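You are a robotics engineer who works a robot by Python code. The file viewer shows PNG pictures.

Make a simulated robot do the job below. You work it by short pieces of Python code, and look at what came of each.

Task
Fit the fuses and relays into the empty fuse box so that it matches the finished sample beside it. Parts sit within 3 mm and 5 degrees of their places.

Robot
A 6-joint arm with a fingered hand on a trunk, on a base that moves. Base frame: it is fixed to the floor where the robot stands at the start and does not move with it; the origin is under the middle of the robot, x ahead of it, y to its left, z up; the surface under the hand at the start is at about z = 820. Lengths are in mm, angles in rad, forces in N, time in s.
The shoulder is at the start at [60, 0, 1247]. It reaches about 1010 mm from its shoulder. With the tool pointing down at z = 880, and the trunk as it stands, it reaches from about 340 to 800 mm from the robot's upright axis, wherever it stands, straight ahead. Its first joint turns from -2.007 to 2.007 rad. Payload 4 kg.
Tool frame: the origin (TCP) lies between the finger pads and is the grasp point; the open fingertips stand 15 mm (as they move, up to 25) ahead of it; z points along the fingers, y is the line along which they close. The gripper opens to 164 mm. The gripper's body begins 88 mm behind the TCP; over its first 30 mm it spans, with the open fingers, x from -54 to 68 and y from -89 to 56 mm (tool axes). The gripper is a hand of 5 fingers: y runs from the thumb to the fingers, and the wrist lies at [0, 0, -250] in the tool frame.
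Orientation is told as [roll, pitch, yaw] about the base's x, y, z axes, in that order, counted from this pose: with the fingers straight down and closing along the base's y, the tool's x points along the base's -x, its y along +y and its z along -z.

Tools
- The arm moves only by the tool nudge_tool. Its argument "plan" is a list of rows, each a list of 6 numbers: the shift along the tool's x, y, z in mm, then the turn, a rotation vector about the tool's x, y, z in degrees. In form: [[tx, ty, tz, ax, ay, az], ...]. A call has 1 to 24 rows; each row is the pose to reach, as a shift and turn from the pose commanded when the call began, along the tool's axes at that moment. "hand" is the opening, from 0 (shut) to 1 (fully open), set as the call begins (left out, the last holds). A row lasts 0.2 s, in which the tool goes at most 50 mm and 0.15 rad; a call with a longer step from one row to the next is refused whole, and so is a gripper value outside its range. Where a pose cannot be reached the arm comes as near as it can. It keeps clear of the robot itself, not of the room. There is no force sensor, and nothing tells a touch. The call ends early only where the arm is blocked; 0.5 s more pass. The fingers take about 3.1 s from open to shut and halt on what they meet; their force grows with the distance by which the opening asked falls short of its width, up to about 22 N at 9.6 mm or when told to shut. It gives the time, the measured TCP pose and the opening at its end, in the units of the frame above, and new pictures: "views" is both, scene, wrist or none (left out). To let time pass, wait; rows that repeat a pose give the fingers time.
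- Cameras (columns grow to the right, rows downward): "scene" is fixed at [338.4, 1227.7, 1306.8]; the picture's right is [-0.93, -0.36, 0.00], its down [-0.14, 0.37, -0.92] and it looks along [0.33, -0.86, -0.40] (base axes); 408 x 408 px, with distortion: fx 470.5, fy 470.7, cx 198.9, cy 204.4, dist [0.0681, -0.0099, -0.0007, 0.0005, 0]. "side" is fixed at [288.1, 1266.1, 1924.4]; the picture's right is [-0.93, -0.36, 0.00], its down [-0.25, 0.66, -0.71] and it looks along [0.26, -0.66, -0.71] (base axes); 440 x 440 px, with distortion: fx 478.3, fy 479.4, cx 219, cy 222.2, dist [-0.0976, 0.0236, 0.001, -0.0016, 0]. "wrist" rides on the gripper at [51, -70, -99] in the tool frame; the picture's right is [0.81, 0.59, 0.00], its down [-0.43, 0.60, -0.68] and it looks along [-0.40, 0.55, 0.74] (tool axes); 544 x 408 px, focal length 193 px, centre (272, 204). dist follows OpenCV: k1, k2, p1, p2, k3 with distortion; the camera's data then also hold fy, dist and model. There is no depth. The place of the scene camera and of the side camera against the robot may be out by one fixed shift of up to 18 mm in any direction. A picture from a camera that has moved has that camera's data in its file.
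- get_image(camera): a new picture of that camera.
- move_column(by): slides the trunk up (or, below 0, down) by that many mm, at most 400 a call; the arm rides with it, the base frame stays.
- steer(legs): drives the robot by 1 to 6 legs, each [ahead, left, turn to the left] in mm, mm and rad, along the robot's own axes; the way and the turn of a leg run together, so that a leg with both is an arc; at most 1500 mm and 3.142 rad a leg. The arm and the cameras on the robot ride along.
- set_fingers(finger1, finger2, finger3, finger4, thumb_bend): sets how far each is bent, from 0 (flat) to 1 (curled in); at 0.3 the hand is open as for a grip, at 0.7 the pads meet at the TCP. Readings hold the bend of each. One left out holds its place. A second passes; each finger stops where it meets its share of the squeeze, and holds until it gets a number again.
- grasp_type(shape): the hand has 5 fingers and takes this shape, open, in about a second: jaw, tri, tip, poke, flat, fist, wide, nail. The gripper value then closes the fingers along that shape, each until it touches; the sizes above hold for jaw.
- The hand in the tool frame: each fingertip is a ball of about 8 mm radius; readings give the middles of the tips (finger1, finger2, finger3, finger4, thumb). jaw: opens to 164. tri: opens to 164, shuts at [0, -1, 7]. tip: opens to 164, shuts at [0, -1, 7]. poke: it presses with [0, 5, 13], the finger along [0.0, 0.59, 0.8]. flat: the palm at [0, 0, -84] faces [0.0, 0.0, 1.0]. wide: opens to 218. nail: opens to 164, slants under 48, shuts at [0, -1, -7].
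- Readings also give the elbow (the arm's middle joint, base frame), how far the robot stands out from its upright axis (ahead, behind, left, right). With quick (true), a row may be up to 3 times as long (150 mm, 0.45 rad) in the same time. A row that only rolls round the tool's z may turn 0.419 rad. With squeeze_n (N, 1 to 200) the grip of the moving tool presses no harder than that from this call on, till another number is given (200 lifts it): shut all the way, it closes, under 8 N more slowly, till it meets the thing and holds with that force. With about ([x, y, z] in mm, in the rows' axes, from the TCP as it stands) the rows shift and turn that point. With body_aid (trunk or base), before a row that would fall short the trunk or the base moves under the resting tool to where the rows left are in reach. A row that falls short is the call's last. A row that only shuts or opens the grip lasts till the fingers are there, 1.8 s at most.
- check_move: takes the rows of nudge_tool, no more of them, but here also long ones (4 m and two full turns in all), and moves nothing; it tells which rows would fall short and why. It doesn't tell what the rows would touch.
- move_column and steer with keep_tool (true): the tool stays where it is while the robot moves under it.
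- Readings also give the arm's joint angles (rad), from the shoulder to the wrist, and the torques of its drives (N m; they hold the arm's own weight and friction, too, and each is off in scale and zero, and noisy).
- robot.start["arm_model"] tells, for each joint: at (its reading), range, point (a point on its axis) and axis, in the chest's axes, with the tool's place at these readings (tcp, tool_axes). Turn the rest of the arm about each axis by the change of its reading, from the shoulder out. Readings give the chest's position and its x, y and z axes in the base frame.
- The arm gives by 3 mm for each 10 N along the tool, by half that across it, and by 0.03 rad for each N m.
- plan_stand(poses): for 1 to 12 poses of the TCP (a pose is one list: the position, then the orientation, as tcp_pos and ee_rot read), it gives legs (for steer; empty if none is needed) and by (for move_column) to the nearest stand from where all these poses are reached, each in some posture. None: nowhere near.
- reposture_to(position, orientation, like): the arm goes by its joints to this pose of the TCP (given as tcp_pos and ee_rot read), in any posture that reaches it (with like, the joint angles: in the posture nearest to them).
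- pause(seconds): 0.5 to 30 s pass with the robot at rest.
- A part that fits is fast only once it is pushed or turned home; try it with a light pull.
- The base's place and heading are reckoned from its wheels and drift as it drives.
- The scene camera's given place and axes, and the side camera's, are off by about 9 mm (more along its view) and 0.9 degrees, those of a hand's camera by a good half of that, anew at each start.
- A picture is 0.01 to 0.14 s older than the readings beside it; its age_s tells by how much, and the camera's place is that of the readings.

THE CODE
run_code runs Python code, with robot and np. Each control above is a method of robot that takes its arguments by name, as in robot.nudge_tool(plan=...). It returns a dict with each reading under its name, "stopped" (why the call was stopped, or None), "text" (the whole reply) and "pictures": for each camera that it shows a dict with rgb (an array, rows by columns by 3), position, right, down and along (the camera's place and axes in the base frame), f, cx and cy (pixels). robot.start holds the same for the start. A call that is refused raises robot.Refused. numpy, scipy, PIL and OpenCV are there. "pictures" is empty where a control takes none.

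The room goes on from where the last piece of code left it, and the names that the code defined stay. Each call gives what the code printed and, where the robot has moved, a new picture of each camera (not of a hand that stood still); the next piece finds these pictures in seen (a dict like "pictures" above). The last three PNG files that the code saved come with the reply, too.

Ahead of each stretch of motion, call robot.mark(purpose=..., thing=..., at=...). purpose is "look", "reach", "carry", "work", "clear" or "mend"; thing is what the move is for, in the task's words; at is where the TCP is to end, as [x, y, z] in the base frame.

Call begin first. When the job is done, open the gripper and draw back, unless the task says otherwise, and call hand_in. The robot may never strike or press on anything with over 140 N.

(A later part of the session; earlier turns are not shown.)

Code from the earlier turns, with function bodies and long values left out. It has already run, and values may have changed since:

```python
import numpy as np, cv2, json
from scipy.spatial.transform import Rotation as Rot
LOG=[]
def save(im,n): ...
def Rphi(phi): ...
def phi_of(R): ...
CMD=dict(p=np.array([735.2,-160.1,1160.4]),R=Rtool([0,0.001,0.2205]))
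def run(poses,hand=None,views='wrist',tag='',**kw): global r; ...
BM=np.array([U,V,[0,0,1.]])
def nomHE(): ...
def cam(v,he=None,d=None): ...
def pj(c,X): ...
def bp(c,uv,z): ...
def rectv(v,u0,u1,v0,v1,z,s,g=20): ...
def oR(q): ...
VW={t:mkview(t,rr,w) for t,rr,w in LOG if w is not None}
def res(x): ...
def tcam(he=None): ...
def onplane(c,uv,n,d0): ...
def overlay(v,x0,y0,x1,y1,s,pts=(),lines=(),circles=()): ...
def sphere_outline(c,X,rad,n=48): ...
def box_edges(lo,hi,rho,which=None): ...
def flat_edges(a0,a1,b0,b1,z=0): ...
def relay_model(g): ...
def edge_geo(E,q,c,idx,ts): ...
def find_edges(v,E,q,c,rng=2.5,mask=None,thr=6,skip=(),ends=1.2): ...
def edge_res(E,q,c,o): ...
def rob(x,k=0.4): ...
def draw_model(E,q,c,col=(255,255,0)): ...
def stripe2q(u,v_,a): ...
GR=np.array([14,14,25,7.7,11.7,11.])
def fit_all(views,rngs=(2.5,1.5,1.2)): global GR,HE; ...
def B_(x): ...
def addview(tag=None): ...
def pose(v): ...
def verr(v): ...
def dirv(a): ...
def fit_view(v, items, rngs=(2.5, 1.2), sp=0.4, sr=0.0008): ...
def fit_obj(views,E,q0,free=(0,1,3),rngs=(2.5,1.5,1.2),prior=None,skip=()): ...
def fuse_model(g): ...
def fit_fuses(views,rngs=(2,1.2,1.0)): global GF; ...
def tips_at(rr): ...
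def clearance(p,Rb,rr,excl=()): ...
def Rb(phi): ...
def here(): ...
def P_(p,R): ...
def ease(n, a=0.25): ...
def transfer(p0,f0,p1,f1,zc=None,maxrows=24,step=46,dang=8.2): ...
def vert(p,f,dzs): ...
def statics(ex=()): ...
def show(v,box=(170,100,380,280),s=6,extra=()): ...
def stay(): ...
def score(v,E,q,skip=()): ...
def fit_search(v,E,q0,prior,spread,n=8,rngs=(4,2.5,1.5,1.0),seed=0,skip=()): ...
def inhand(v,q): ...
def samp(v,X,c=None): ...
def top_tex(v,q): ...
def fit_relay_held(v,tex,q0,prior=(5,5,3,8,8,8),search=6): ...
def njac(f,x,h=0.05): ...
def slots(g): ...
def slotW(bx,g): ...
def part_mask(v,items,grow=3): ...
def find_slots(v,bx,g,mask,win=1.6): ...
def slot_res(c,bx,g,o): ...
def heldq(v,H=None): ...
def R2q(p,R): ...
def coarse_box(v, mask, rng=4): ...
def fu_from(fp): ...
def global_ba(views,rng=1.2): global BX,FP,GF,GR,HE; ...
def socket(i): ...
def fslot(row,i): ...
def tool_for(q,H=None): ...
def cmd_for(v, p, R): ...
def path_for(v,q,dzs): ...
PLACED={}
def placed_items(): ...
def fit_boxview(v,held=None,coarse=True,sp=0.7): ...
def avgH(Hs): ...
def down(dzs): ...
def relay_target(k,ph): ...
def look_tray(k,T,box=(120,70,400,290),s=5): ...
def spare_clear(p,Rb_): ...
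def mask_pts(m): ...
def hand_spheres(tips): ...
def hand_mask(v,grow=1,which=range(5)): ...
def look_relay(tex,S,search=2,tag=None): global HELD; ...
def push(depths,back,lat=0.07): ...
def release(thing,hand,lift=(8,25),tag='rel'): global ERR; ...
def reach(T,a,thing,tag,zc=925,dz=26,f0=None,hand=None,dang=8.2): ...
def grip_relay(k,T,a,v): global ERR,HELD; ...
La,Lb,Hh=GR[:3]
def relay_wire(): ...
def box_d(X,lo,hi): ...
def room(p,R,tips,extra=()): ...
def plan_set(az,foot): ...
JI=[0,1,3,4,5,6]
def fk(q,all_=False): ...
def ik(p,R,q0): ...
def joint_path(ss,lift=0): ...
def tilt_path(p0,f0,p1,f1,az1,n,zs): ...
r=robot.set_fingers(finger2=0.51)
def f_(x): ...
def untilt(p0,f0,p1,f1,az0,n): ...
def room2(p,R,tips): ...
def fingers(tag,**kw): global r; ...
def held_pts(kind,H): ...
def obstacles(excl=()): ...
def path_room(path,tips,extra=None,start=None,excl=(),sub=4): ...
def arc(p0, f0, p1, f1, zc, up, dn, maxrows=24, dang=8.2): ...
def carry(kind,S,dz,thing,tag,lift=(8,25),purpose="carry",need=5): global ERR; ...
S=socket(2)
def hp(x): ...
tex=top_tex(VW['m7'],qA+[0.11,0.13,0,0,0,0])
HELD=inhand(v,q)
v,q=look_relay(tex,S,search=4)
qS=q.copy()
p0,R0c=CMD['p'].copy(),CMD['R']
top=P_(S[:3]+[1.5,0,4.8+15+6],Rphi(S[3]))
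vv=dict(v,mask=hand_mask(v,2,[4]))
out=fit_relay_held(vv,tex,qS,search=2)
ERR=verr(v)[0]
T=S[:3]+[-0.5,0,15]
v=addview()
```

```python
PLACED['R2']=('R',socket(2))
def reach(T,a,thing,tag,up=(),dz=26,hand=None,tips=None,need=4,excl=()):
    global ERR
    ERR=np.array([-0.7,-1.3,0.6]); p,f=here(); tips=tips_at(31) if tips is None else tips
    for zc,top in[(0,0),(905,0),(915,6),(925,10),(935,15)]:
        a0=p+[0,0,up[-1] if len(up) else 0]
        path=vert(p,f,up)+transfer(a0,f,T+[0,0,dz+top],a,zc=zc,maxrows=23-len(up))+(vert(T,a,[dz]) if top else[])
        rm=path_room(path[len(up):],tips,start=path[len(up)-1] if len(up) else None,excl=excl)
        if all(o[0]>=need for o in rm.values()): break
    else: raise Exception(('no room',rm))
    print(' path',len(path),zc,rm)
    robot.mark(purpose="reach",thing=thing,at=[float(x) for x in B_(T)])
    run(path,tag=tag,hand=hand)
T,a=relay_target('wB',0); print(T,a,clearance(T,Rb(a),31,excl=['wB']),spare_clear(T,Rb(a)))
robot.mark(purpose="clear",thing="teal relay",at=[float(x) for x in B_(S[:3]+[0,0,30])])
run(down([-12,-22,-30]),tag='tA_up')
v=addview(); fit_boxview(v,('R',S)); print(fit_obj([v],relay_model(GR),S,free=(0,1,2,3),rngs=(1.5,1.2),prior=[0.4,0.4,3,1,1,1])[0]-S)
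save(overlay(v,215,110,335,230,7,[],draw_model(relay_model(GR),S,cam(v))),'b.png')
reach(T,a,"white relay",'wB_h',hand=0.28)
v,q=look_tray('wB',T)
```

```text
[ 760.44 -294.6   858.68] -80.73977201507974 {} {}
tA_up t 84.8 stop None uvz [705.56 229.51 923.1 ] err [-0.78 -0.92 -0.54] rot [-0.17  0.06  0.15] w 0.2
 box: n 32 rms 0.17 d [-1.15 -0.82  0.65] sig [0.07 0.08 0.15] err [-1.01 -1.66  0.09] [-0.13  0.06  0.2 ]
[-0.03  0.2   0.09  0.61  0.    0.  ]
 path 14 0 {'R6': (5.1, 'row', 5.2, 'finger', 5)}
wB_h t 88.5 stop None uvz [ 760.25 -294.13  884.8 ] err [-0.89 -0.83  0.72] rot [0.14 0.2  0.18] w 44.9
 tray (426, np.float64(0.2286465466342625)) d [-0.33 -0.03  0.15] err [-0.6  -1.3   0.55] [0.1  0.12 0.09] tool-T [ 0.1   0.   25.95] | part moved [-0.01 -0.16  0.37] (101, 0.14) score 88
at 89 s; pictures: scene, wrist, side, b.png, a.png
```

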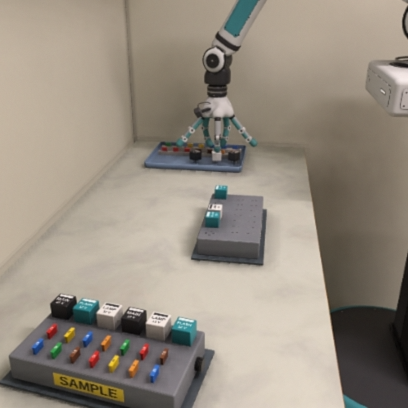

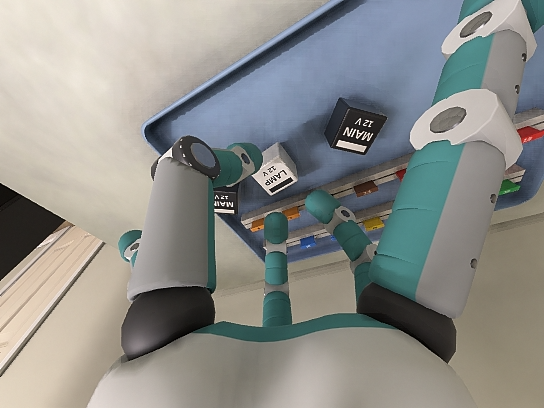

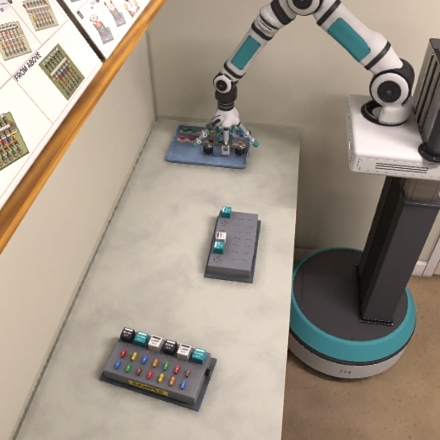

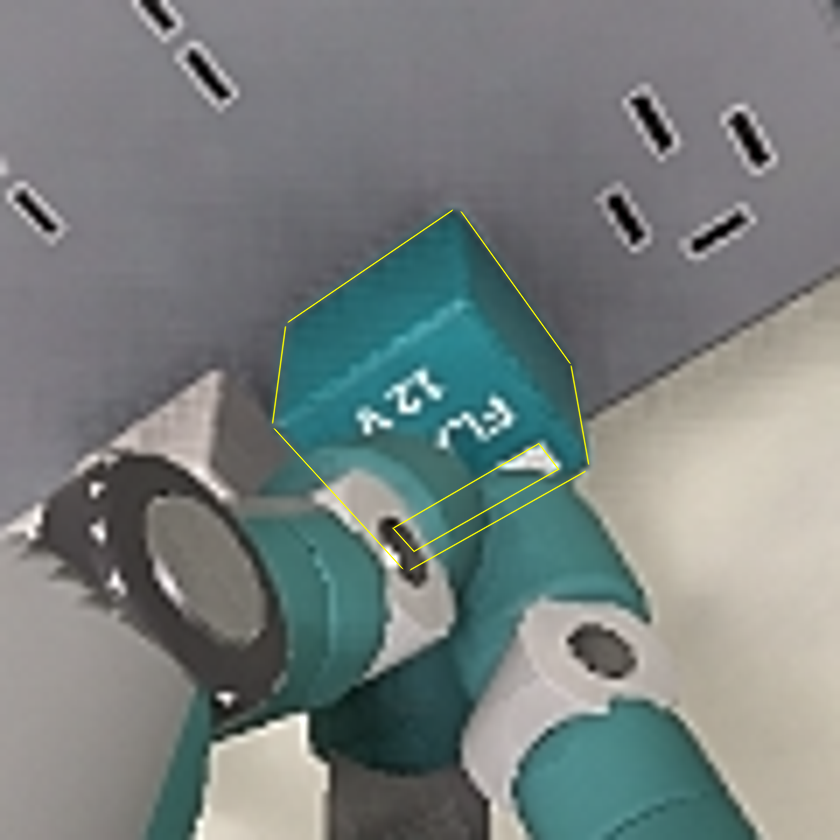

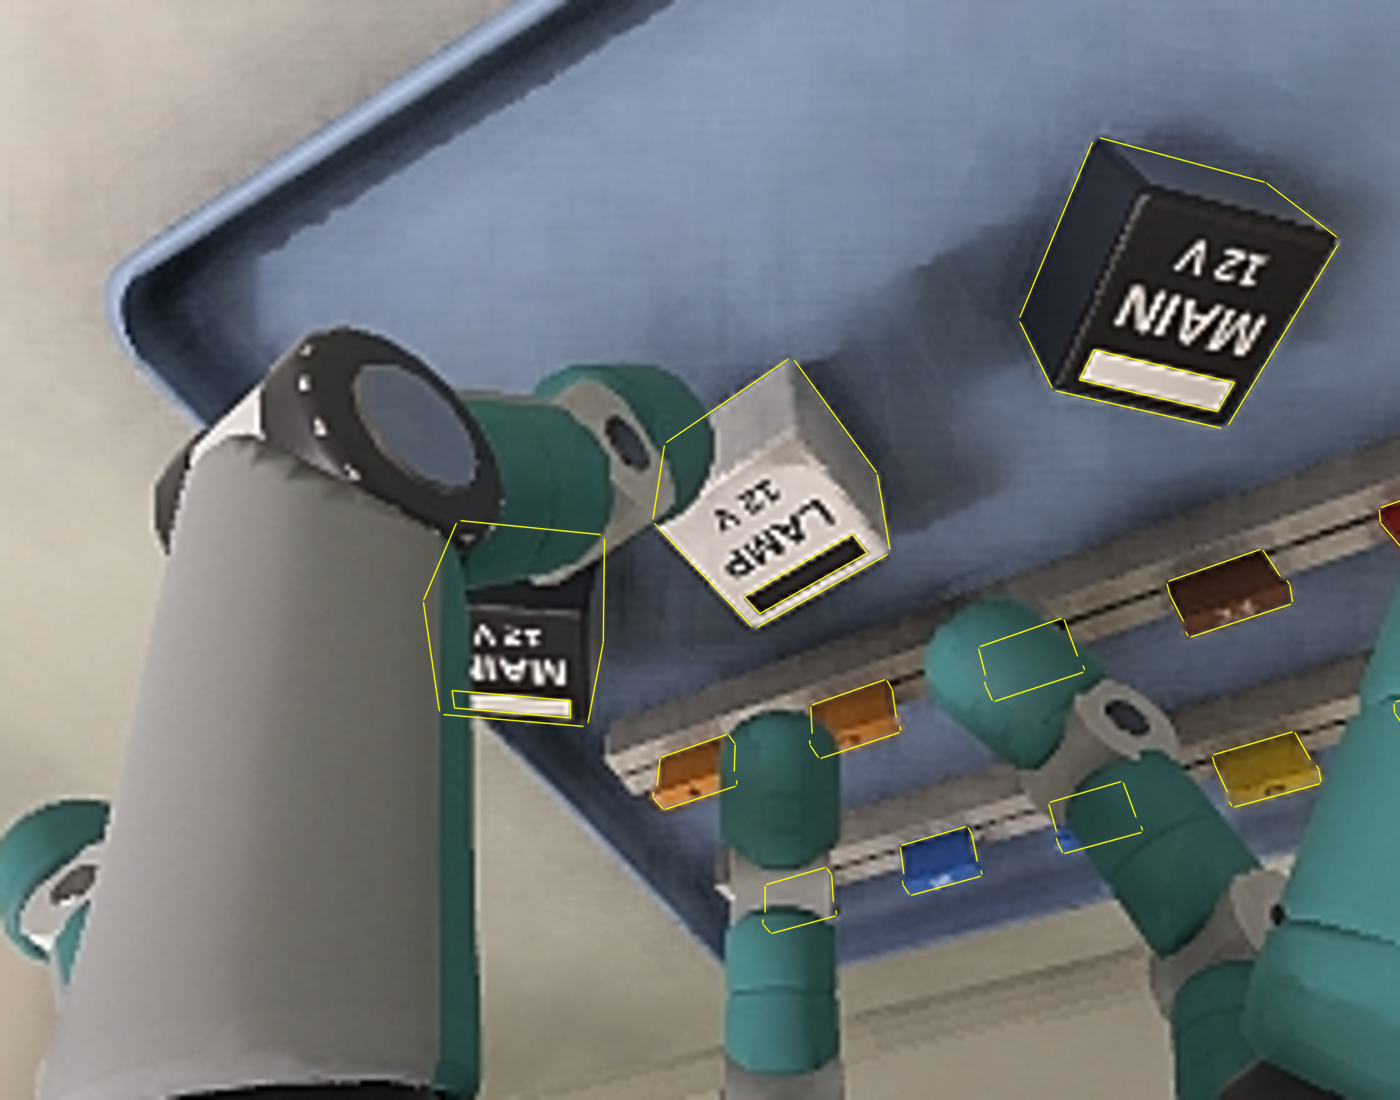

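```python
TIPS_R=np.array([[88.6,-29.2,5],[13,16,6],[-13,16,6],[-88.6,-29.2,5],[0,-21.4,6.2]])
def carry(kind,S,dz,thing,tag,lift=(8,25),purpose="carry",need=6,tips=None):
    global ERR
    ERR=np.array([-0.7,-1.4,0.8]); p,f=here()
    pt,Rt_=tool_for(S+[0,0,dz,0,0,0]); Rt_=BM.T@Rt_; f1=phi_of(Rt_); f1=f1+360*round((f-f1)/360)
    tilt=Rot.from_matrix(Rt_@Rphi(f1).T).as_rotvec(); hp_=held_pts(kind,HELD); tips=TIPS_R if tips is None else tips
    for top,zc,l2 in[(6,0,0),(12,0,0),(12,10,0),(20,0,0),(20,10,0),(20,10,12),(28,10,20),(36,10,30),(45,15,45)]:
        up=list(lift[:-1])+[lift[-1]+l2]
        path=arc(p,f,pt,f1,pt[2]+top+zc,up,[top,0] if top<14 else[top,top/2.5,0]); n=len(path)-len(up)-1
        path=[(a,Rot.from_rotvec(tilt*np.clip((k+1-len(up))/n,0,1)).as_matrix()@b) for k,(a,b) in enumerate(path)]
        rm=path_room(path[len(up):],tips,hp_,start=path[len(up)-1])
        if all(o[0]>=need for o in rm.values()): break
    else: raise Exception(('no room',rm))
    print(' path',len(path),'rows, top',top,zc,l2,rm)
    robot.mark(purpose=purpose,thing=thing,at=[float(x) for x in B_(tool_for(S)[0])])
    run(path,tag=tag)
tex=grip_relay('wB',T,a,v)
S=socket(5); carry('R',S,22,"white relay",'wB_t')
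v,q=look_relay(tex,S,search=4)
```

```text
wB_g t 89.6 stop None uvz [ 758.44 -294.44  858.2 ] err [-2.6  -1.13  0.37] rot [0.12 0.31 0.06] w 44.9
 tray (459, np.float64(0.23098465229514598)) d [ 0.89  0.79 -0.15] err [-1.58 -0.88  0.56] [0.06 0.25 0.08] tool-T [-0.99  0.42 -0.29] | part moved [-0.01 -0.15  0.32] (107, 0.14) score 92
wB_c t 90.9 stop None uvz [ 758.71 -294.6   858.6 ] err [-2.33 -1.3   0.77] rot [0.14 0.2  0.18] w 27.8
 path 16 rows, top 20 10 0 {}
wB_t t 95.2 stop None uvz [709.19 114.66 909.4 ] err [ 0.17 -0.88  0.12] rot [-0.11 -0.15 -0.12] w 27.9
 box: n 18 rms 0.14 d [-0.19 -0.52  0.12] sig [0.06 0.07 0.12] err [ 0.6  -1.53  0.78] [-0.15 -0.2  -0.09]
 part-socket [ 1.55  0.   21.62 -0.55 -0.73 -1.47] pins [ 2.46 -0.47] ncc 0.983 in hand [ 1.   -2.35 -1.34] tq -20.9 tips [[11.0, 17.6, 5.3], [-11.5, 16.9, 5.9]] [-0.7, -21.3, 5.9]
at 95 s; pictures: scene, wrist, side, a.png
```

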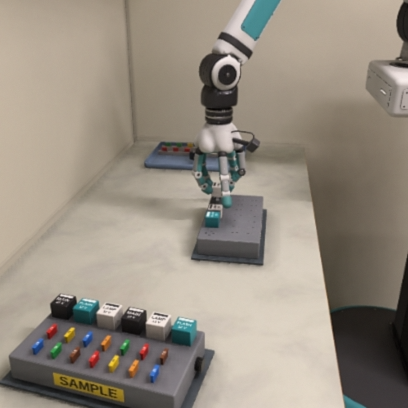

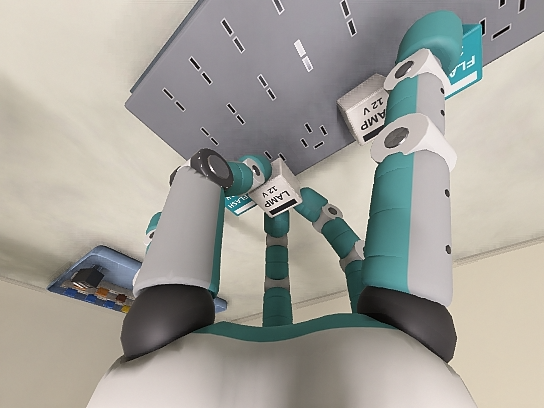

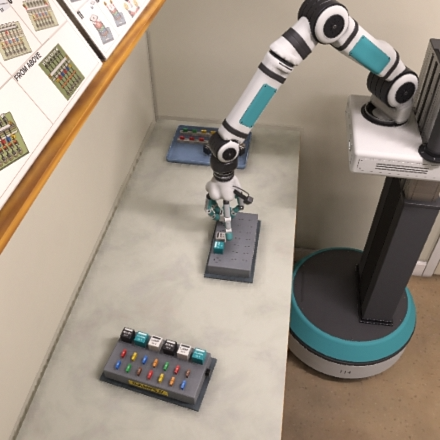

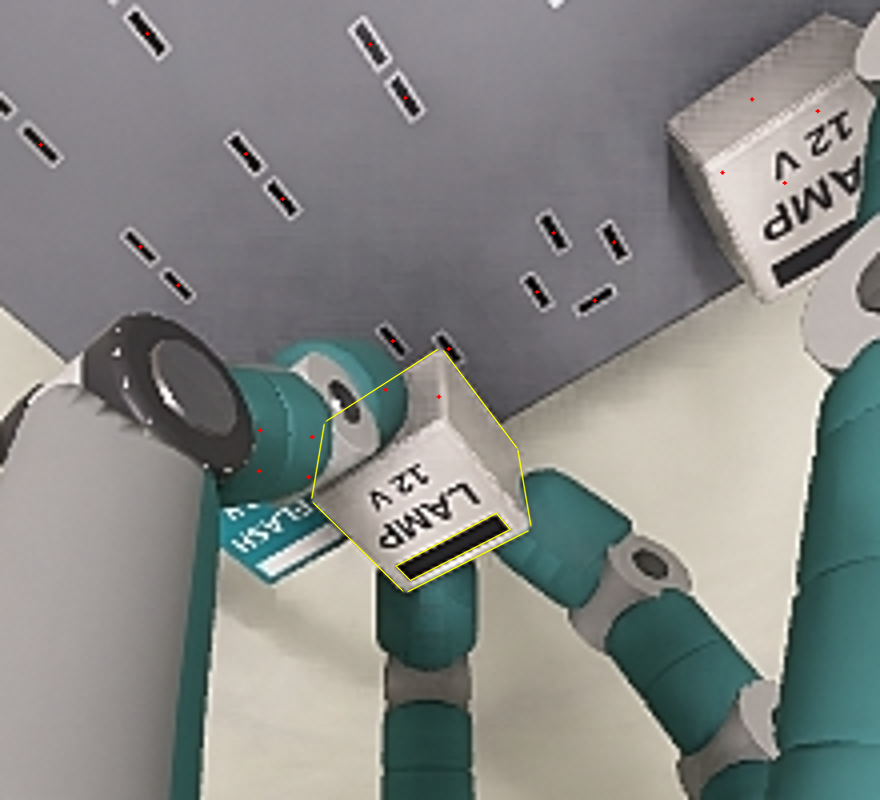

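```python
def insert_relay(k,tex,S,v,thing):
    global HELD
    H=HELD
    print(' room at home',path_room(path_for(v,S,[10,0,-3]),r['fingertips']),r['fingertips'][0],r['fingertips'][3])
    run(path_for(v,S,[17,14.5,14]),tag=k+'_p'); v,q=look_relay(tex,S)
    e=(q[:3]+oR(q)@[0,0,-Hh-11]-S[:3])[:2]
    assert np.linalg.norm(e)<1.8 and q[2]-S[2]>12,'not lined up'
    HELD=avgH([H,HELD])
    robot.mark(purpose="work",thing=thing,at=[float(x) for x in B_(tool_for(S)[0])])
    run(path_for(v,S,[12.5,10.5,8,5,3]),tag=k+'_i1'); v,q=look_relay(tex,S,search=3)
    assert q[2]-S[2]<8 and np.abs(q[4:]).max()<3,'pins not in'
    run(push([4,8,12,14.5,15],[9,4]),tag=k+'_i2'); v,q=look_relay(tex,S,search=4)
    assert abs(q[2]-S[2])<0.8,'not home'
    return v,q
v,q=insert_relay('wB',tex,S,v,"white relay")
```

```text
room at home {'R6': (2.4, 'row', 3.0, 'finger', 3), 'R3': (7.1, 'row', 3.0, 'finger', 1), 'R2': (7.7, 'row', 3.0, 'finger', 1), 'box': (4.3, 'row', 3.0, 'finger', 3)} [96.4, -31.3, 2.2] [-89.2, -29.0, 5.2]
wB_p t 96.2 stop None uvz [706.97 115.26 901.7 ] err [-0.48 -0.32  0.12] rot [-0.22  0.04 -0.15] w 27.5
 box: n 21 rms 0.28 d [-0.81 -0.81  0.34] sig [0.06 0.06 0.11] err [-0.82 -1.74  0.81] [-0.13  0.02 -0.14]
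 part-socket [-1.62  0.03 14.11  0.28 -0.31  0.4 ] pins [-1.87 -0.17] ncc 0.981 in hand [ 1.24 -2.56 -1.41] tq -21.5 tips [[12.4, 16.8, 6.3], [-11.5, 16.9, 5.9]] [-0.7, -21.3, 5.9]
Traceback (most recent call last):
  File "code81", line 16, in <module>
    v,q=insert_relay('wB',tex,S,v,"white relay")
        ~~~~~~~~~~~~^^^^^^^^^^^^^^^^^^^^^^^^^^^^
  File "code81", line 8, in insert_relay
    assert np.linalg.norm(e)<1.8 and q[2]-S[2]>12,'not lined up'
           ^^^^^^^^^^^^^^^^^^^^^^^^^^^^^^^^^^^^^^
AssertionError: not lined up
at 96 s; pictures: scene, wrist, side, a.png
```

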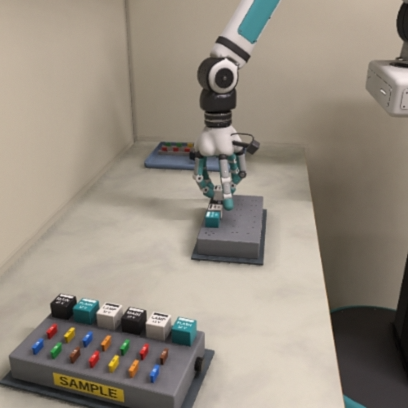

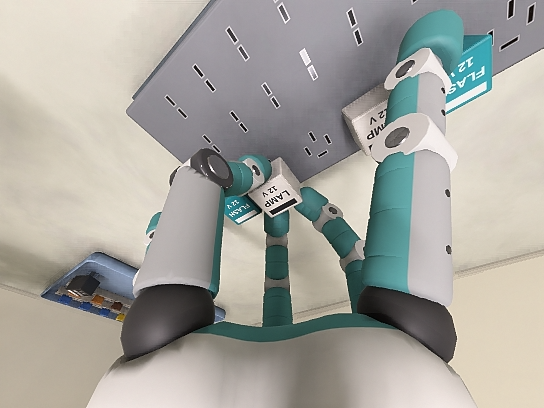

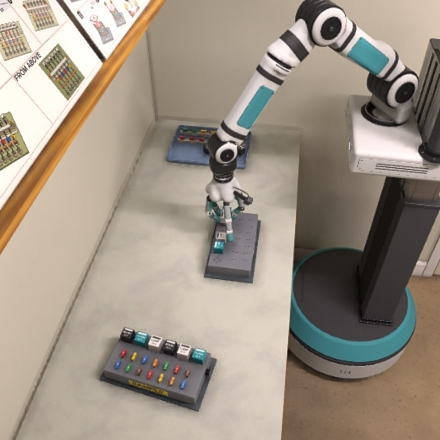

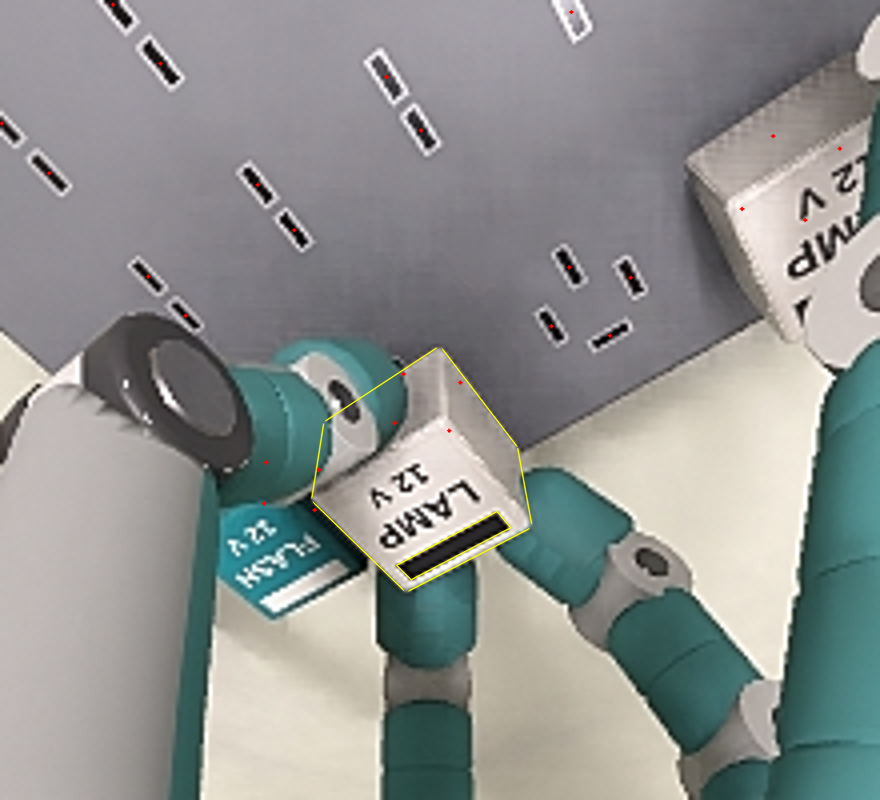

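```python
prev=None; rowsD=[]
for t,rr,w in LOG:
    if 'cmd' not in rr: continue
    qr=np.array(rr['joint angles'])[JI]; qc,_=ik(BM@rr['cmd'][0],BM@rr['cmd'][1],qr)
    if t in VW and np.abs(VW[t]['d']).sum()>0 and not t.startswith('m') and '_i' not in t and t not in('wA_u','tA_s','tA_pr'):
        qa,_=ik(*pose(VW[t]),qr); print('%-6s'%t,'dq',np.round((qc-prev)*1000).astype(int) if prev is not None else '','  err',np.round((qa-qc)*1000,1),' read-cmd',np.round((qr-qc)*1000,0))
    prev=qc
```

```text
in1    dq    err [ 2.2 -1.1  0.3 -2.8  1.5 -0.3]  read-cmd [ 2. -9. 13. -2. -4. -1.]
in2    dq [ -51  401 -501    0  100  865]   err [ 4.7 -7.5 13.5  3.9 -6.7 -4.4]  read-cmd [  6. -17.  27.   3. -13.  -4.]
tA_g   dq [   3  132 -123    0   -9   -2]   err [  76.   -85.1  160.7   -0.1  -67.8 2988.2]  read-cmd [  5. -14.  26.   3. -13.  -9.]
wA_h   dq [  -5 -495  930    1 -434 -354]   err [ 1.  -4.9  7.  -7.5 -8.7  6.1]  read-cmd [  1. -10.  15. -10. -14.   7.]
wA_g   dq [  3  59 -20   0 -39  -4]   err [  1.7  -2.3   3.1 -10.3  -3.5   9. ]  read-cmd [  2.  -8.  15. -10. -10.   9.]
wA_c   dq [0 0 0 0 0 0]   err [ -0.2  -3.1   4.6 -10.6  -3.7  11.2]  read-cmd [  2.  -8.  15. -10. -10.   9.]
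wA_t1  dq [-649 -201   18   -1  181 1531]   err [  3.3  -1.6  -1.1   5.1   8.2 -10.5]  read-cmd [  4.  -6.   6.   5.   3. -10.]
wA_t2  dq [-159  153 -176    0   22  473]   err [ 1.5 -2.9  1.5  3.2  7.5 -2.2]  read-cmd [ 2. -8. 11.  3.  2. -3.]
wA_p   dq [-12  36   9 -46 -47  51]   err [ 0.7 -5.6  6.2 -0.7  2.2 -0.9]  read-cmd [  2. -11.  16.  -1.  -3.  -2.]
tB_h   dq [  826   246  -396    32   150 -3353]   err [-0.7 -1.4 -0.6 -8.2  4.8  5.8]  read-cmd [  0. -11.  15.  -9.  -3.   6.]
tB_g   dq [  0  54 -27   0 -27   0]   err [-1.   1.2 -4.8 -8.6  7.6  6.6]  read-cmd [ -0. -10.  14.  -9.  -2.   9.]
tB_c   dq [0 0 0 0 0 0]   err [-0.7 -0.5 -2.4 -7.5  5.9  5.7]  read-cmd [ -0. -10.  16.  -9.  -4.   9.]
tB_t   dq [-657 -395  629  -35 -217   35]   err [ 2.5  1.5  0.3 -2.6 -0.4 -0.7]  read-cmd [ 2. -4.  8. -4. -3. -0.]
tB_p   dq [ -8  12   6 -20 -27  24]   err [ 4.4 -1.8  2.8  5.9  0.6 -6.8]  read-cmd [ 5. -8. 13.  5. -6. -6.]
tA_h   dq [  734   436  -788    64   349 -1691]   err [  0.8   6.5 -12.2   0.1  12.8  -1.8]  read-cmd [ 2. -7. 11. -2.  0. -3.]
tA_g   dq [  1  51 -28   0 -23  -1]   err [ 1.2  3.6 -9.  -0.3 13.  -2. ]  read-cmd [  2. -10.  14.  -2.  -1.  -4.]
tA_t   dq [-938 -327  489    3 -157  293]   err [-4.4 -3.1 -1.2 -7.9  7.   8.1]  read-cmd [ -5.  -8.   8. -10.   2.  10.]
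tA_t2  dq [-181  225 -511  -63  243 -455]   err [ 1.  -3.2  3.6 -0.9  4.6 -1.4]  read-cmd [ 1. -8. 12. -1.  1. -0.]
tA_p   dq [-12 -12  50 -57 -86  57]   err [ 2.5 -1.5  1.   6.7  5.3 -4.4]  read-cmd [ 1. -7.  9.  4.  1. -0.]
tA_o   dq [  23  -23  -67  126  181 -125]   err [ 0.7 -3.7  3.7 -1.5  2.5 -3.7]  read-cmd [ 2. -9. 13.  0. -2. -5.]
tA_up  dq [  0 -59  19   0  40   0]   err [ 0.6 -3.   5.5 -1.5 -0.3 -3. ]  read-cmd [ 1. -8. 14.  0. -5. -4.]
wB_h   dq [ 961  -52  253    2 -200  442]   err [ 3.2 -0.6 -0.9  2.   4.  -6.5]  read-cmd [ 3. -4.  6. -1.  1. -2.]
wB_g   dq [  0  60 -23   0 -37   0]   err [ 2.3 -1.6  1.2 -0.3  4.9 -3.4]  read-cmd [ 3. -5.  7. -1.  2. -2.]
wB_t   dq [-795 -105   16   -6   91 -601]   err [ 1.2 -2.9  3.  -7.  -1.8  6.2]  read-cmd [ 2. -7. 10. -5. -6.  5.]
wB_p   dq [ 10  21 -14  41   9 -53]   err [ 1.2 -4.   5.3 -3.   0.   3.7]  read-cmd [ 1. -7. 13. -2. -4.  5.]
at 96 s; pictures: none, as the robot has not moved
```

```python
def shift_path(e,dzs,z0):
    # pure shift: take out the sideways error e, go to heights dzs (now at z0)
    return [(CMD['p']+B_([-e[0],-e[1],d-z0]),CMD['R']) for d in dzs]
def pin_err(q,S,L): return (q[:3]+oR(q)@[0,0,-L]-S[:3])[:2]
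def finish_relay(k,tex,S,v,q,thing):
    for it in range(2):
        e=pin_err(q,S,Hh+8)
        if np.linalg.norm(e)<1.2: break
        run(shift_path(e*0.9,[q[2]-S[2]-1],q[2]-S[2]),tag=k+'_p%d'%it); v,q=look_relay(tex,S)
    e=pin_err(q,S,Hh+8); assert np.linalg.norm(e)<1.3
    robot.mark(purpose="work",thing=thing,at=[float(x) for x in B_(tool_for(S)[0])])
    run(shift_path(e*0.8,[12.3,10.5,8,5,3],q[2]-S[2]),tag=k+'_i1'); v,q=look_relay(tex,S,search=3)
    assert q[2]-S[2]<8 and np.abs(q[4:]).max()<3,'pins not in'
    run(push([4,8,12,14.5,15],[9,4]),tag=k+'_i2'); v,q=look_relay(tex,S,search=4)
    assert abs(q[2]-S[2])<0.8,'not home'
    return v,q
v=VW['wB_p']; q=heldq(v)
v,q=finish_relay('wB',tex,S,v,q,"white relay")
```

```text
wB_p0 t 96.7 stop None uvz [708.13 114.48 900.4 ] err [-0.99 -1.23 -0.18] rot [-0.22  0.04 -0.1 ] w 27.5
 box: n 18 rms 0.13 d [-0.37 -0.67  0.46] sig [0.05 0.06 0.11] err [-0.42 -1.64  0.54] [-0.15  0.01 -0.11]
 part-socket [ 0.51  0.22 12.73  0.34 -0.42  0.31] pins [ 0.32 -0.04] ncc 0.981 in hand [ 1.2  -2.49 -1.31] tq -21.09 tips [[12.4, 16.8, 6.3], [-11.5, 16.9, 5.9]] [-0.7, -21.3, 5.9]
wB_i1 t 98.0 stop None uvz [708.13 114.48 893.3 ] err [-0.72 -1.24  2.45] rot [-0.22  0.04 -0.15] w 28.8
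 box: n 16 rms 0.13 d [-0.6  -0.81  0.35] sig [0.05 0.06 0.12] err [-0.49 -1.91  3.24] [-0.15  0.03 -0.12]
 part-socket [ 0.07 -0.2   6.19  0.36  0.53  0.49] pins [-0.24  0.13] ncc 0.987 in hand [ 1.04 -2.61 -1.8 ] tq -17.74 tips [[11.4, 15.3, 5.4], [-12.2, 17.5, 5.0]] [-0.7, -21.3, 5.9]
wB_i2 t 99.6 stop None uvz [707.07 115.23 885.6 ] err [-1.54 -0.35 -1.25] rot [-0.04  0.27 -0.21] w 28.8
 box: n 17 rms 0.25 d [-0.15 -0.53  0.22] sig [0.04 0.05 0.12] err [-1.07 -1.3  -0.85] [-0.09  0.26 -0.14]
 part-socket [-0.13  0.12  0.04  0.47  0.   -0.09] pins [-0.07  0.12] ncc 0.979 in hand [ 0.9  -2.05 -3.73] tq -23.33 tips [[7.5, 18.4, 4.3], [-9.0, 18.1, 4.6]] [0.3, -20.1, 5.8]
at 100 s; pictures: scene, wrist, side, a.png
```

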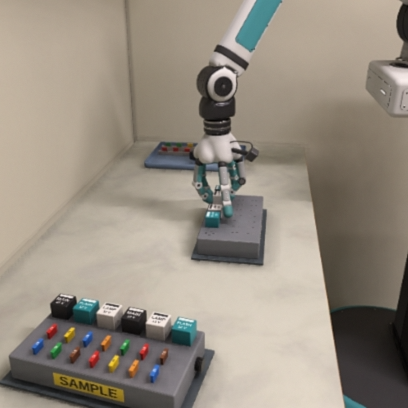

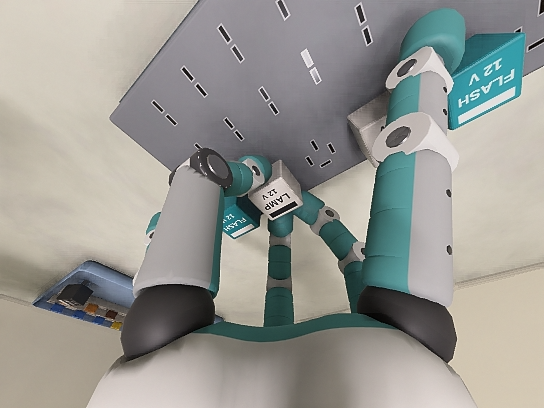

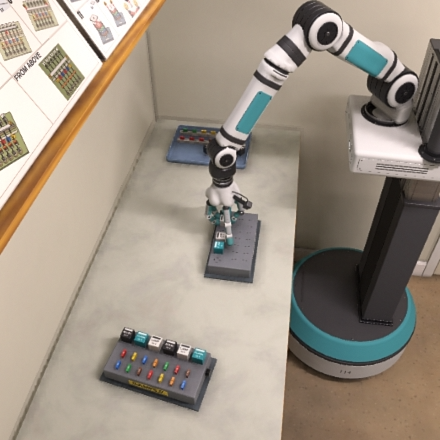

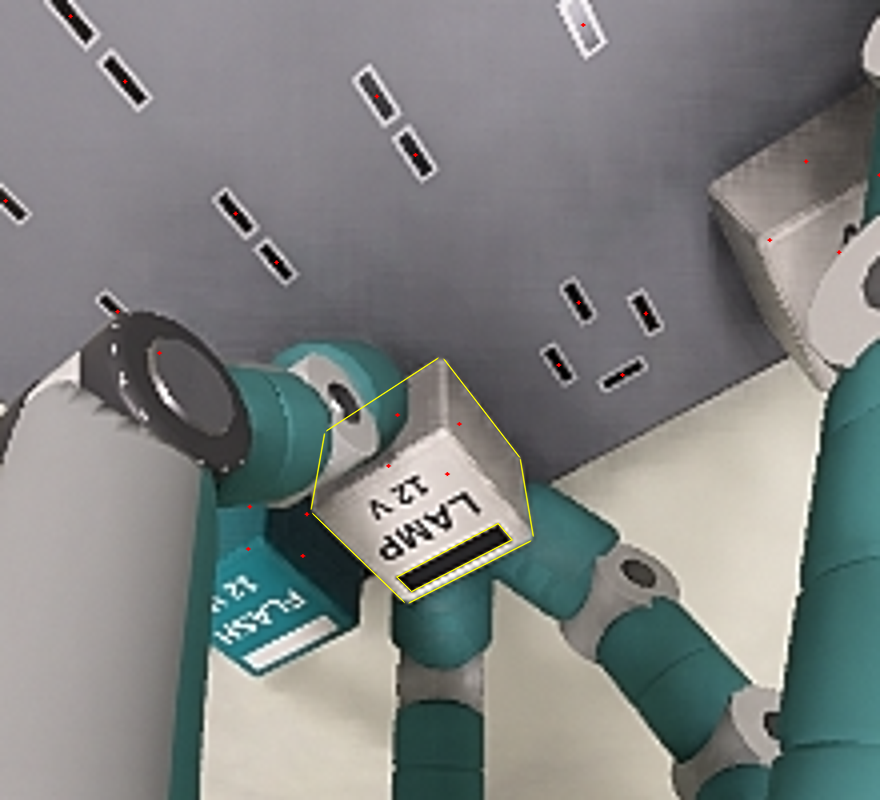

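```python
PLACED['R5']=('R',socket(5))
T,a=relay_target('bA',0); print(T,a,clearance(T,Rb(a),31,excl=['bA']),spare_clear(T,Rb(a)))
release("white relay",0.28,lift=(8,26),tag='wB_r')
reach(T,a,"black relay",'bA_h')
v,q=look_tray('bA',T)
```

```text
[ 824.39 -287.66  858.68] -129.56490655681813 {} {}
wB_r t 101.7 stop None uvz [706.83 114.16 913.1 ] err [-1.78 -1.42  0.25] rot [-0.04  0.04 -0.27] w 46.9
 path 17 915 {'R6': (7.5, 'row', 2.8, 'finger', 5)}
bA_h t 105.6 stop None uvz [ 823.52 -288.39  885.1 ] err [-1.57 -2.03  1.02] rot [-0.13  0.11  0.06] w 46.9
 tray (319, np.float64(0.21702157687099233)) d [0.51 1.03 0.18] err [-0.92 -1.12  0.94] [-0.12  0.14 -0.1 ] tool-T [-0.22  0.18 26.34] | part moved [ 0.05  0.07 -0.11] (97, 0.14) score 77
at 106 s; pictures: scene, wrist, side, a.png
```

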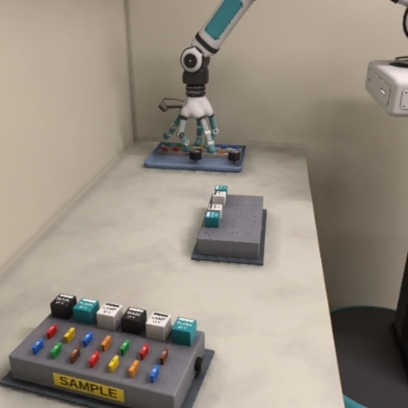

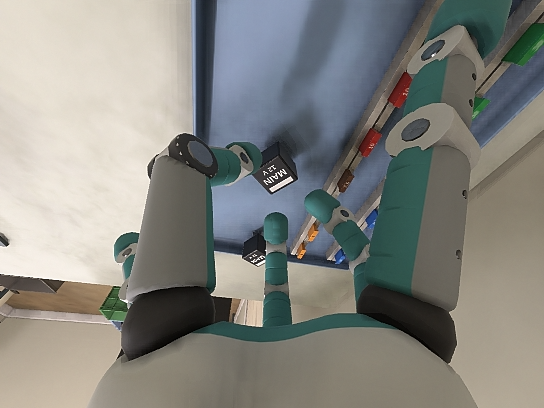

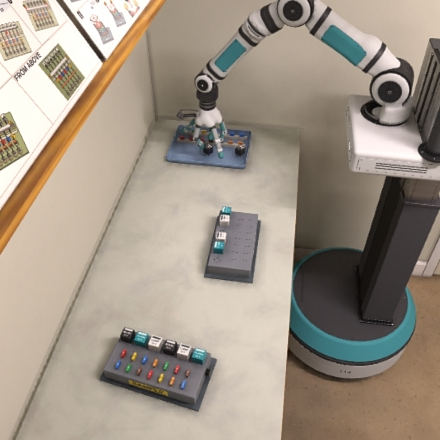

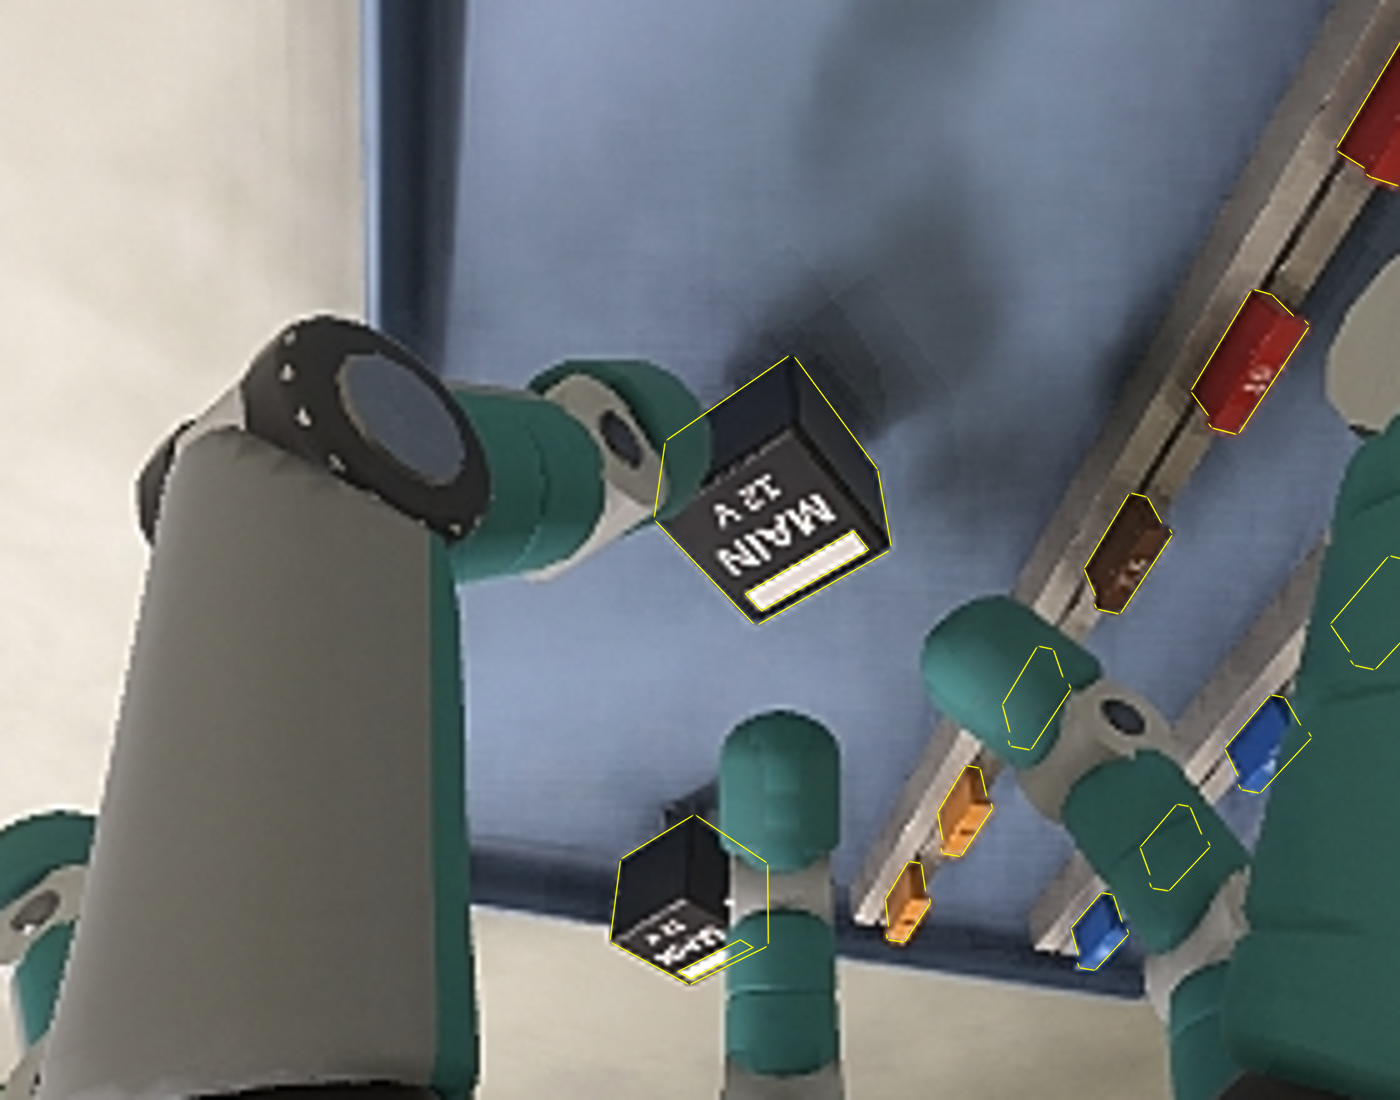

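```python
for t,rr,w in LOG[-12:]: print(t,rr['time'],rr['bend'],rr['fingertips'][0],rr['fingertips'][3])
rm=path_room(vert(T,a,[10,0]),r['fingertips'],excl=['bA']); print(rm); assert all(o[0]>2 for o in rm.values())
tex=grip_relay('bA',T,a,v)
HELD=(HELD[0]+[0.5,0,0],HELD[1])
S=socket(4); carry('R',S,20,"black relay",'bA_t')
v,q=look_relay(tex,S,search=4)
```

```text
tA_pr 83.7 [0.18, 0.68, 0.7, 0.23, 0.7] [99.5, -32.2, 1.1] [-93.4, -30.0, 2.9]
tA_up 84.8 [0.19, 0.67, 0.7, 0.27, 0.7] [96.7, -31.5, 1.8] [-89.2, -29.3, 5.0]
wB_h 88.5 [0.0, 0.59, 0.59, 0.0, 0.59] [113.4, -36.4, -11.1] [-111.0, -35.1, -9.3]
wB_g 89.6 [0.0, 0.59, 0.59, 0.0, 0.59] [113.4, -36.4, -11.1] [-111.0, -35.1, -9.3]
wB_c 90.9 [0.13, 0.64, 0.64, 0.16, 0.64] [104.0, -34.7, -2.9] [-102.0, -32.5, -1.5]
wB_t 95.2 [0.19, 0.65, 0.64, 0.27, 0.63] [96.4, -31.3, 2.2] [-89.2, -29.0, 5.2]
wB_p 96.2 [0.19, 0.64, 0.64, 0.27, 0.63] [96.4, -31.3, 2.2] [-89.2, -29.0, 5.2]
wB_p0 96.7 [0.19, 0.64, 0.64, 0.27, 0.63] [96.4, -31.3, 2.2] [-89.2, -29.0, 5.2]
wB_i1 98.0 [0.18, 0.65, 0.64, 0.27, 0.63] [98.3, -31.9, 1.7] [-89.2, -29.0, 5.2]
wB_i2 99.6 [0.18, 0.65, 0.65, 0.27, 0.63] [98.3, -31.9, 1.7] [-89.2, -29.0, 5.2]
wB_r 101.7 [0.1, 0.59, 0.59, 0.0, 0.58] [105.4, -34.7, -5.6] [-112.7, -37.1, -10.6]
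bA_h 105.6 [0.1, 0.59, 0.59, 0.0, 0.58] [105.4, -34.7, -5.6] [-112.7, -37.1, -10.6]
{}
bA_g t 107.2 stop None uvz [ 823.68 -289.04  858.  ] err [-1.62 -2.5   0.56] rot [-0.13  0.11  0.17] w 46.9
 tray (283, np.float64(0.22820045640687814)) d [0.54 1.25 0.35] err [-1.05 -0.77  1.64] [-0.15  0.06  0.03] tool-T [-0.13  0.35  0.4 ] | part moved [ 0.03  0.05 -0.26] (106, 0.15) score 82
bA_c t 108.7 stop None uvz [ 823.68 -289.04  857.9 ] err [-1.62 -2.5   0.46] rot [-0.13  0.11  0.17] w 29.1
 path 20 rows, top 20 10 0 {'R5': (6.3, 'row', 14.5, 'finger', 6)}
bA_t t 113.4 stop None uvz [707.82 152.06 908.3 ] err [-1.4  -1.58  0.33] rot [-0.16  0.09 -0.02] w 28.8
 box: n 16 rms 0.29 d [ 0.03 -0.09 -0.4 ] sig [0.06 0.08 0.16] err [-0.52 -1.41  0.04] [-0.16  0.14 -0.1 ]
 part-socket [-0.88 -0.93 18.64  0.73 -0.05 -0.99] pins [-0.26 -0.95] ncc 0.982 in hand [-0.12 -3.66 -0.4 ] tq -21.17 tips [[11.4, 15.2, 6.8], [-10.9, 14.9, 4.7]] [0.1, -21.8, 5.1]
at 113 s; pictures: scene, wrist, side, a.png
```

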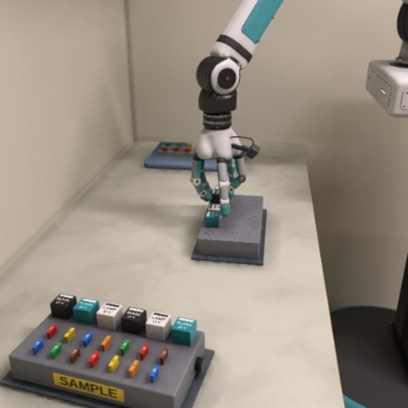

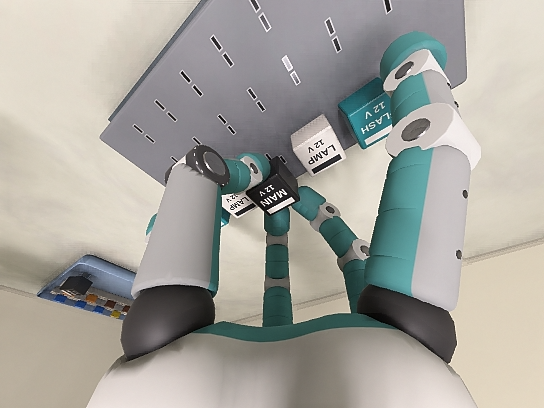

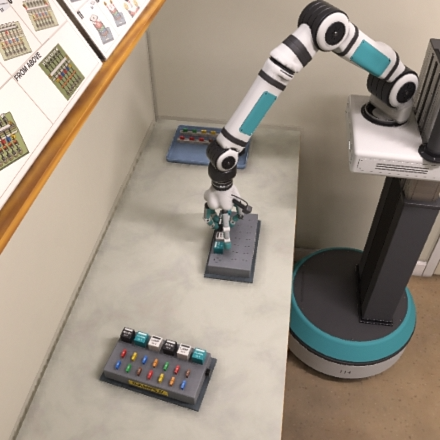

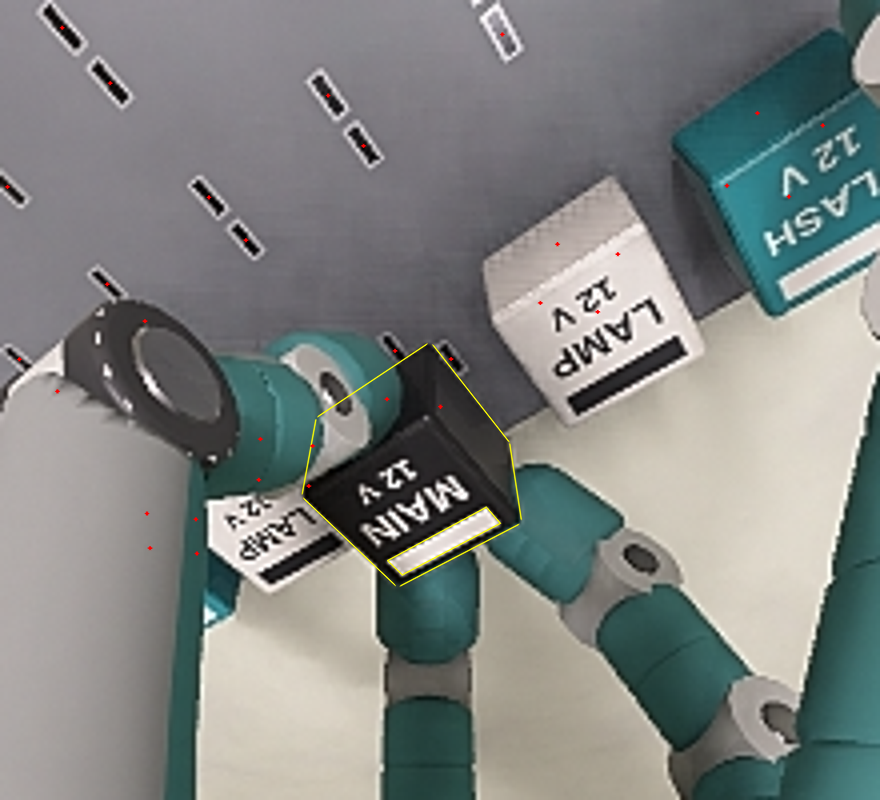

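```python
def line_up(k,tex,S,v,q):
    if np.abs(q[4:]).max()>1.2 or abs(q[3]-S[3])>1.2: path=path_for(v,S,[16,13.5])
    else: path=shift_path(pin_err(q,S,Hh+8),[15.5,13.2],q[2]-S[2])
    run(path,tag=k+'_p'); return look_relay(tex,S)
print(path_room(path_for(v,S,[10,0,-2]),r['fingertips']))
v,q=line_up('bA',tex,S,v,q)
v,q=finish_relay('bA',tex,S,v,q,"black relay")
```

```text
{'R3': (3.6, 'row', 3.0, 'finger', 2), 'R6': (2.7, 'row', 3.0, 'finger', 4), 'R2': (1.8, 'row', 3.0, 'finger', 1), 'R5': (3.6, 'row', 3.0, 'finger', 3), 'box': (6.5, 'row', 3.0, 'finger', 2)}
bA_p t 115.0 stop None uvz [709.1 153.2 902.1] err [-0.43 -1.39 -0.43] rot [-0.16  0.15  0.09] w 28.8
 box: n 16 rms 0.28 d [-0.02 -0.6   0.06] sig [0.05 0.08 0.15] err [-0.49 -2.42  0.9 ] [-0.18  0.13  0.18]
 part-socket [-0.49 -1.03 14.05  0.93 -0.16 -0.85] pins [ 0.04 -1.12] ncc 0.980 in hand [-0.15 -3.62 -0.39] tq -21.18 tips [[11.4, 15.2, 6.8], [-10.9, 14.9, 4.7]] [0.1, -21.8, 5.1]
bA_i1 t 116.4 stop None uvz [709.31 153.26 893.7 ] err [-0.21 -2.23  2.22] rot [-0.16  0.15  0.09] w 28.9
 box: n 17 rms 0.30 d [-0.16 -0.01  0.66] sig [0.05 0.07 0.14] err [-0.1  -1.83  3.13] [-0.19  0.18  0.15]
 part-socket [ 0.06  0.42  5.59  0.74 -0.9  -0.25] pins [ 0.23 -0.13] ncc 0.987 in hand [-0.18 -3.46 -0.75] tq -18.66 tips [[11.4, 15.2, 6.8], [-10.9, 14.9, 4.7]] [0.1, -21.8, 5.1]
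bA_i2 t 117.9 stop None uvz [709.15 154.83 885.8 ] err [-0.14 -0.5  -1.68] rot [-0.16  0.49  0.15] w 31.4
 box: n 16 rms 0.30 d [-0.73 -0.99  0.4 ] sig [0.04 0.07 0.13] err [-0.81 -1.77 -0.54] [-0.19  0.45  0.22]
 part-socket [ 0.34 -0.02 -0.64  0.39 -0.2   0.2 ] pins [ 0.22 -0.15] ncc 0.980 in hand [-0.53 -2.24 -2.17] tq -23.38 tips [[6.6, 16.4, 4.6], [-7.5, 16.7, 3.6]] [0.1, -22.2, 5.7]
at 118 s; pictures: scene, wrist, side, a.png
```

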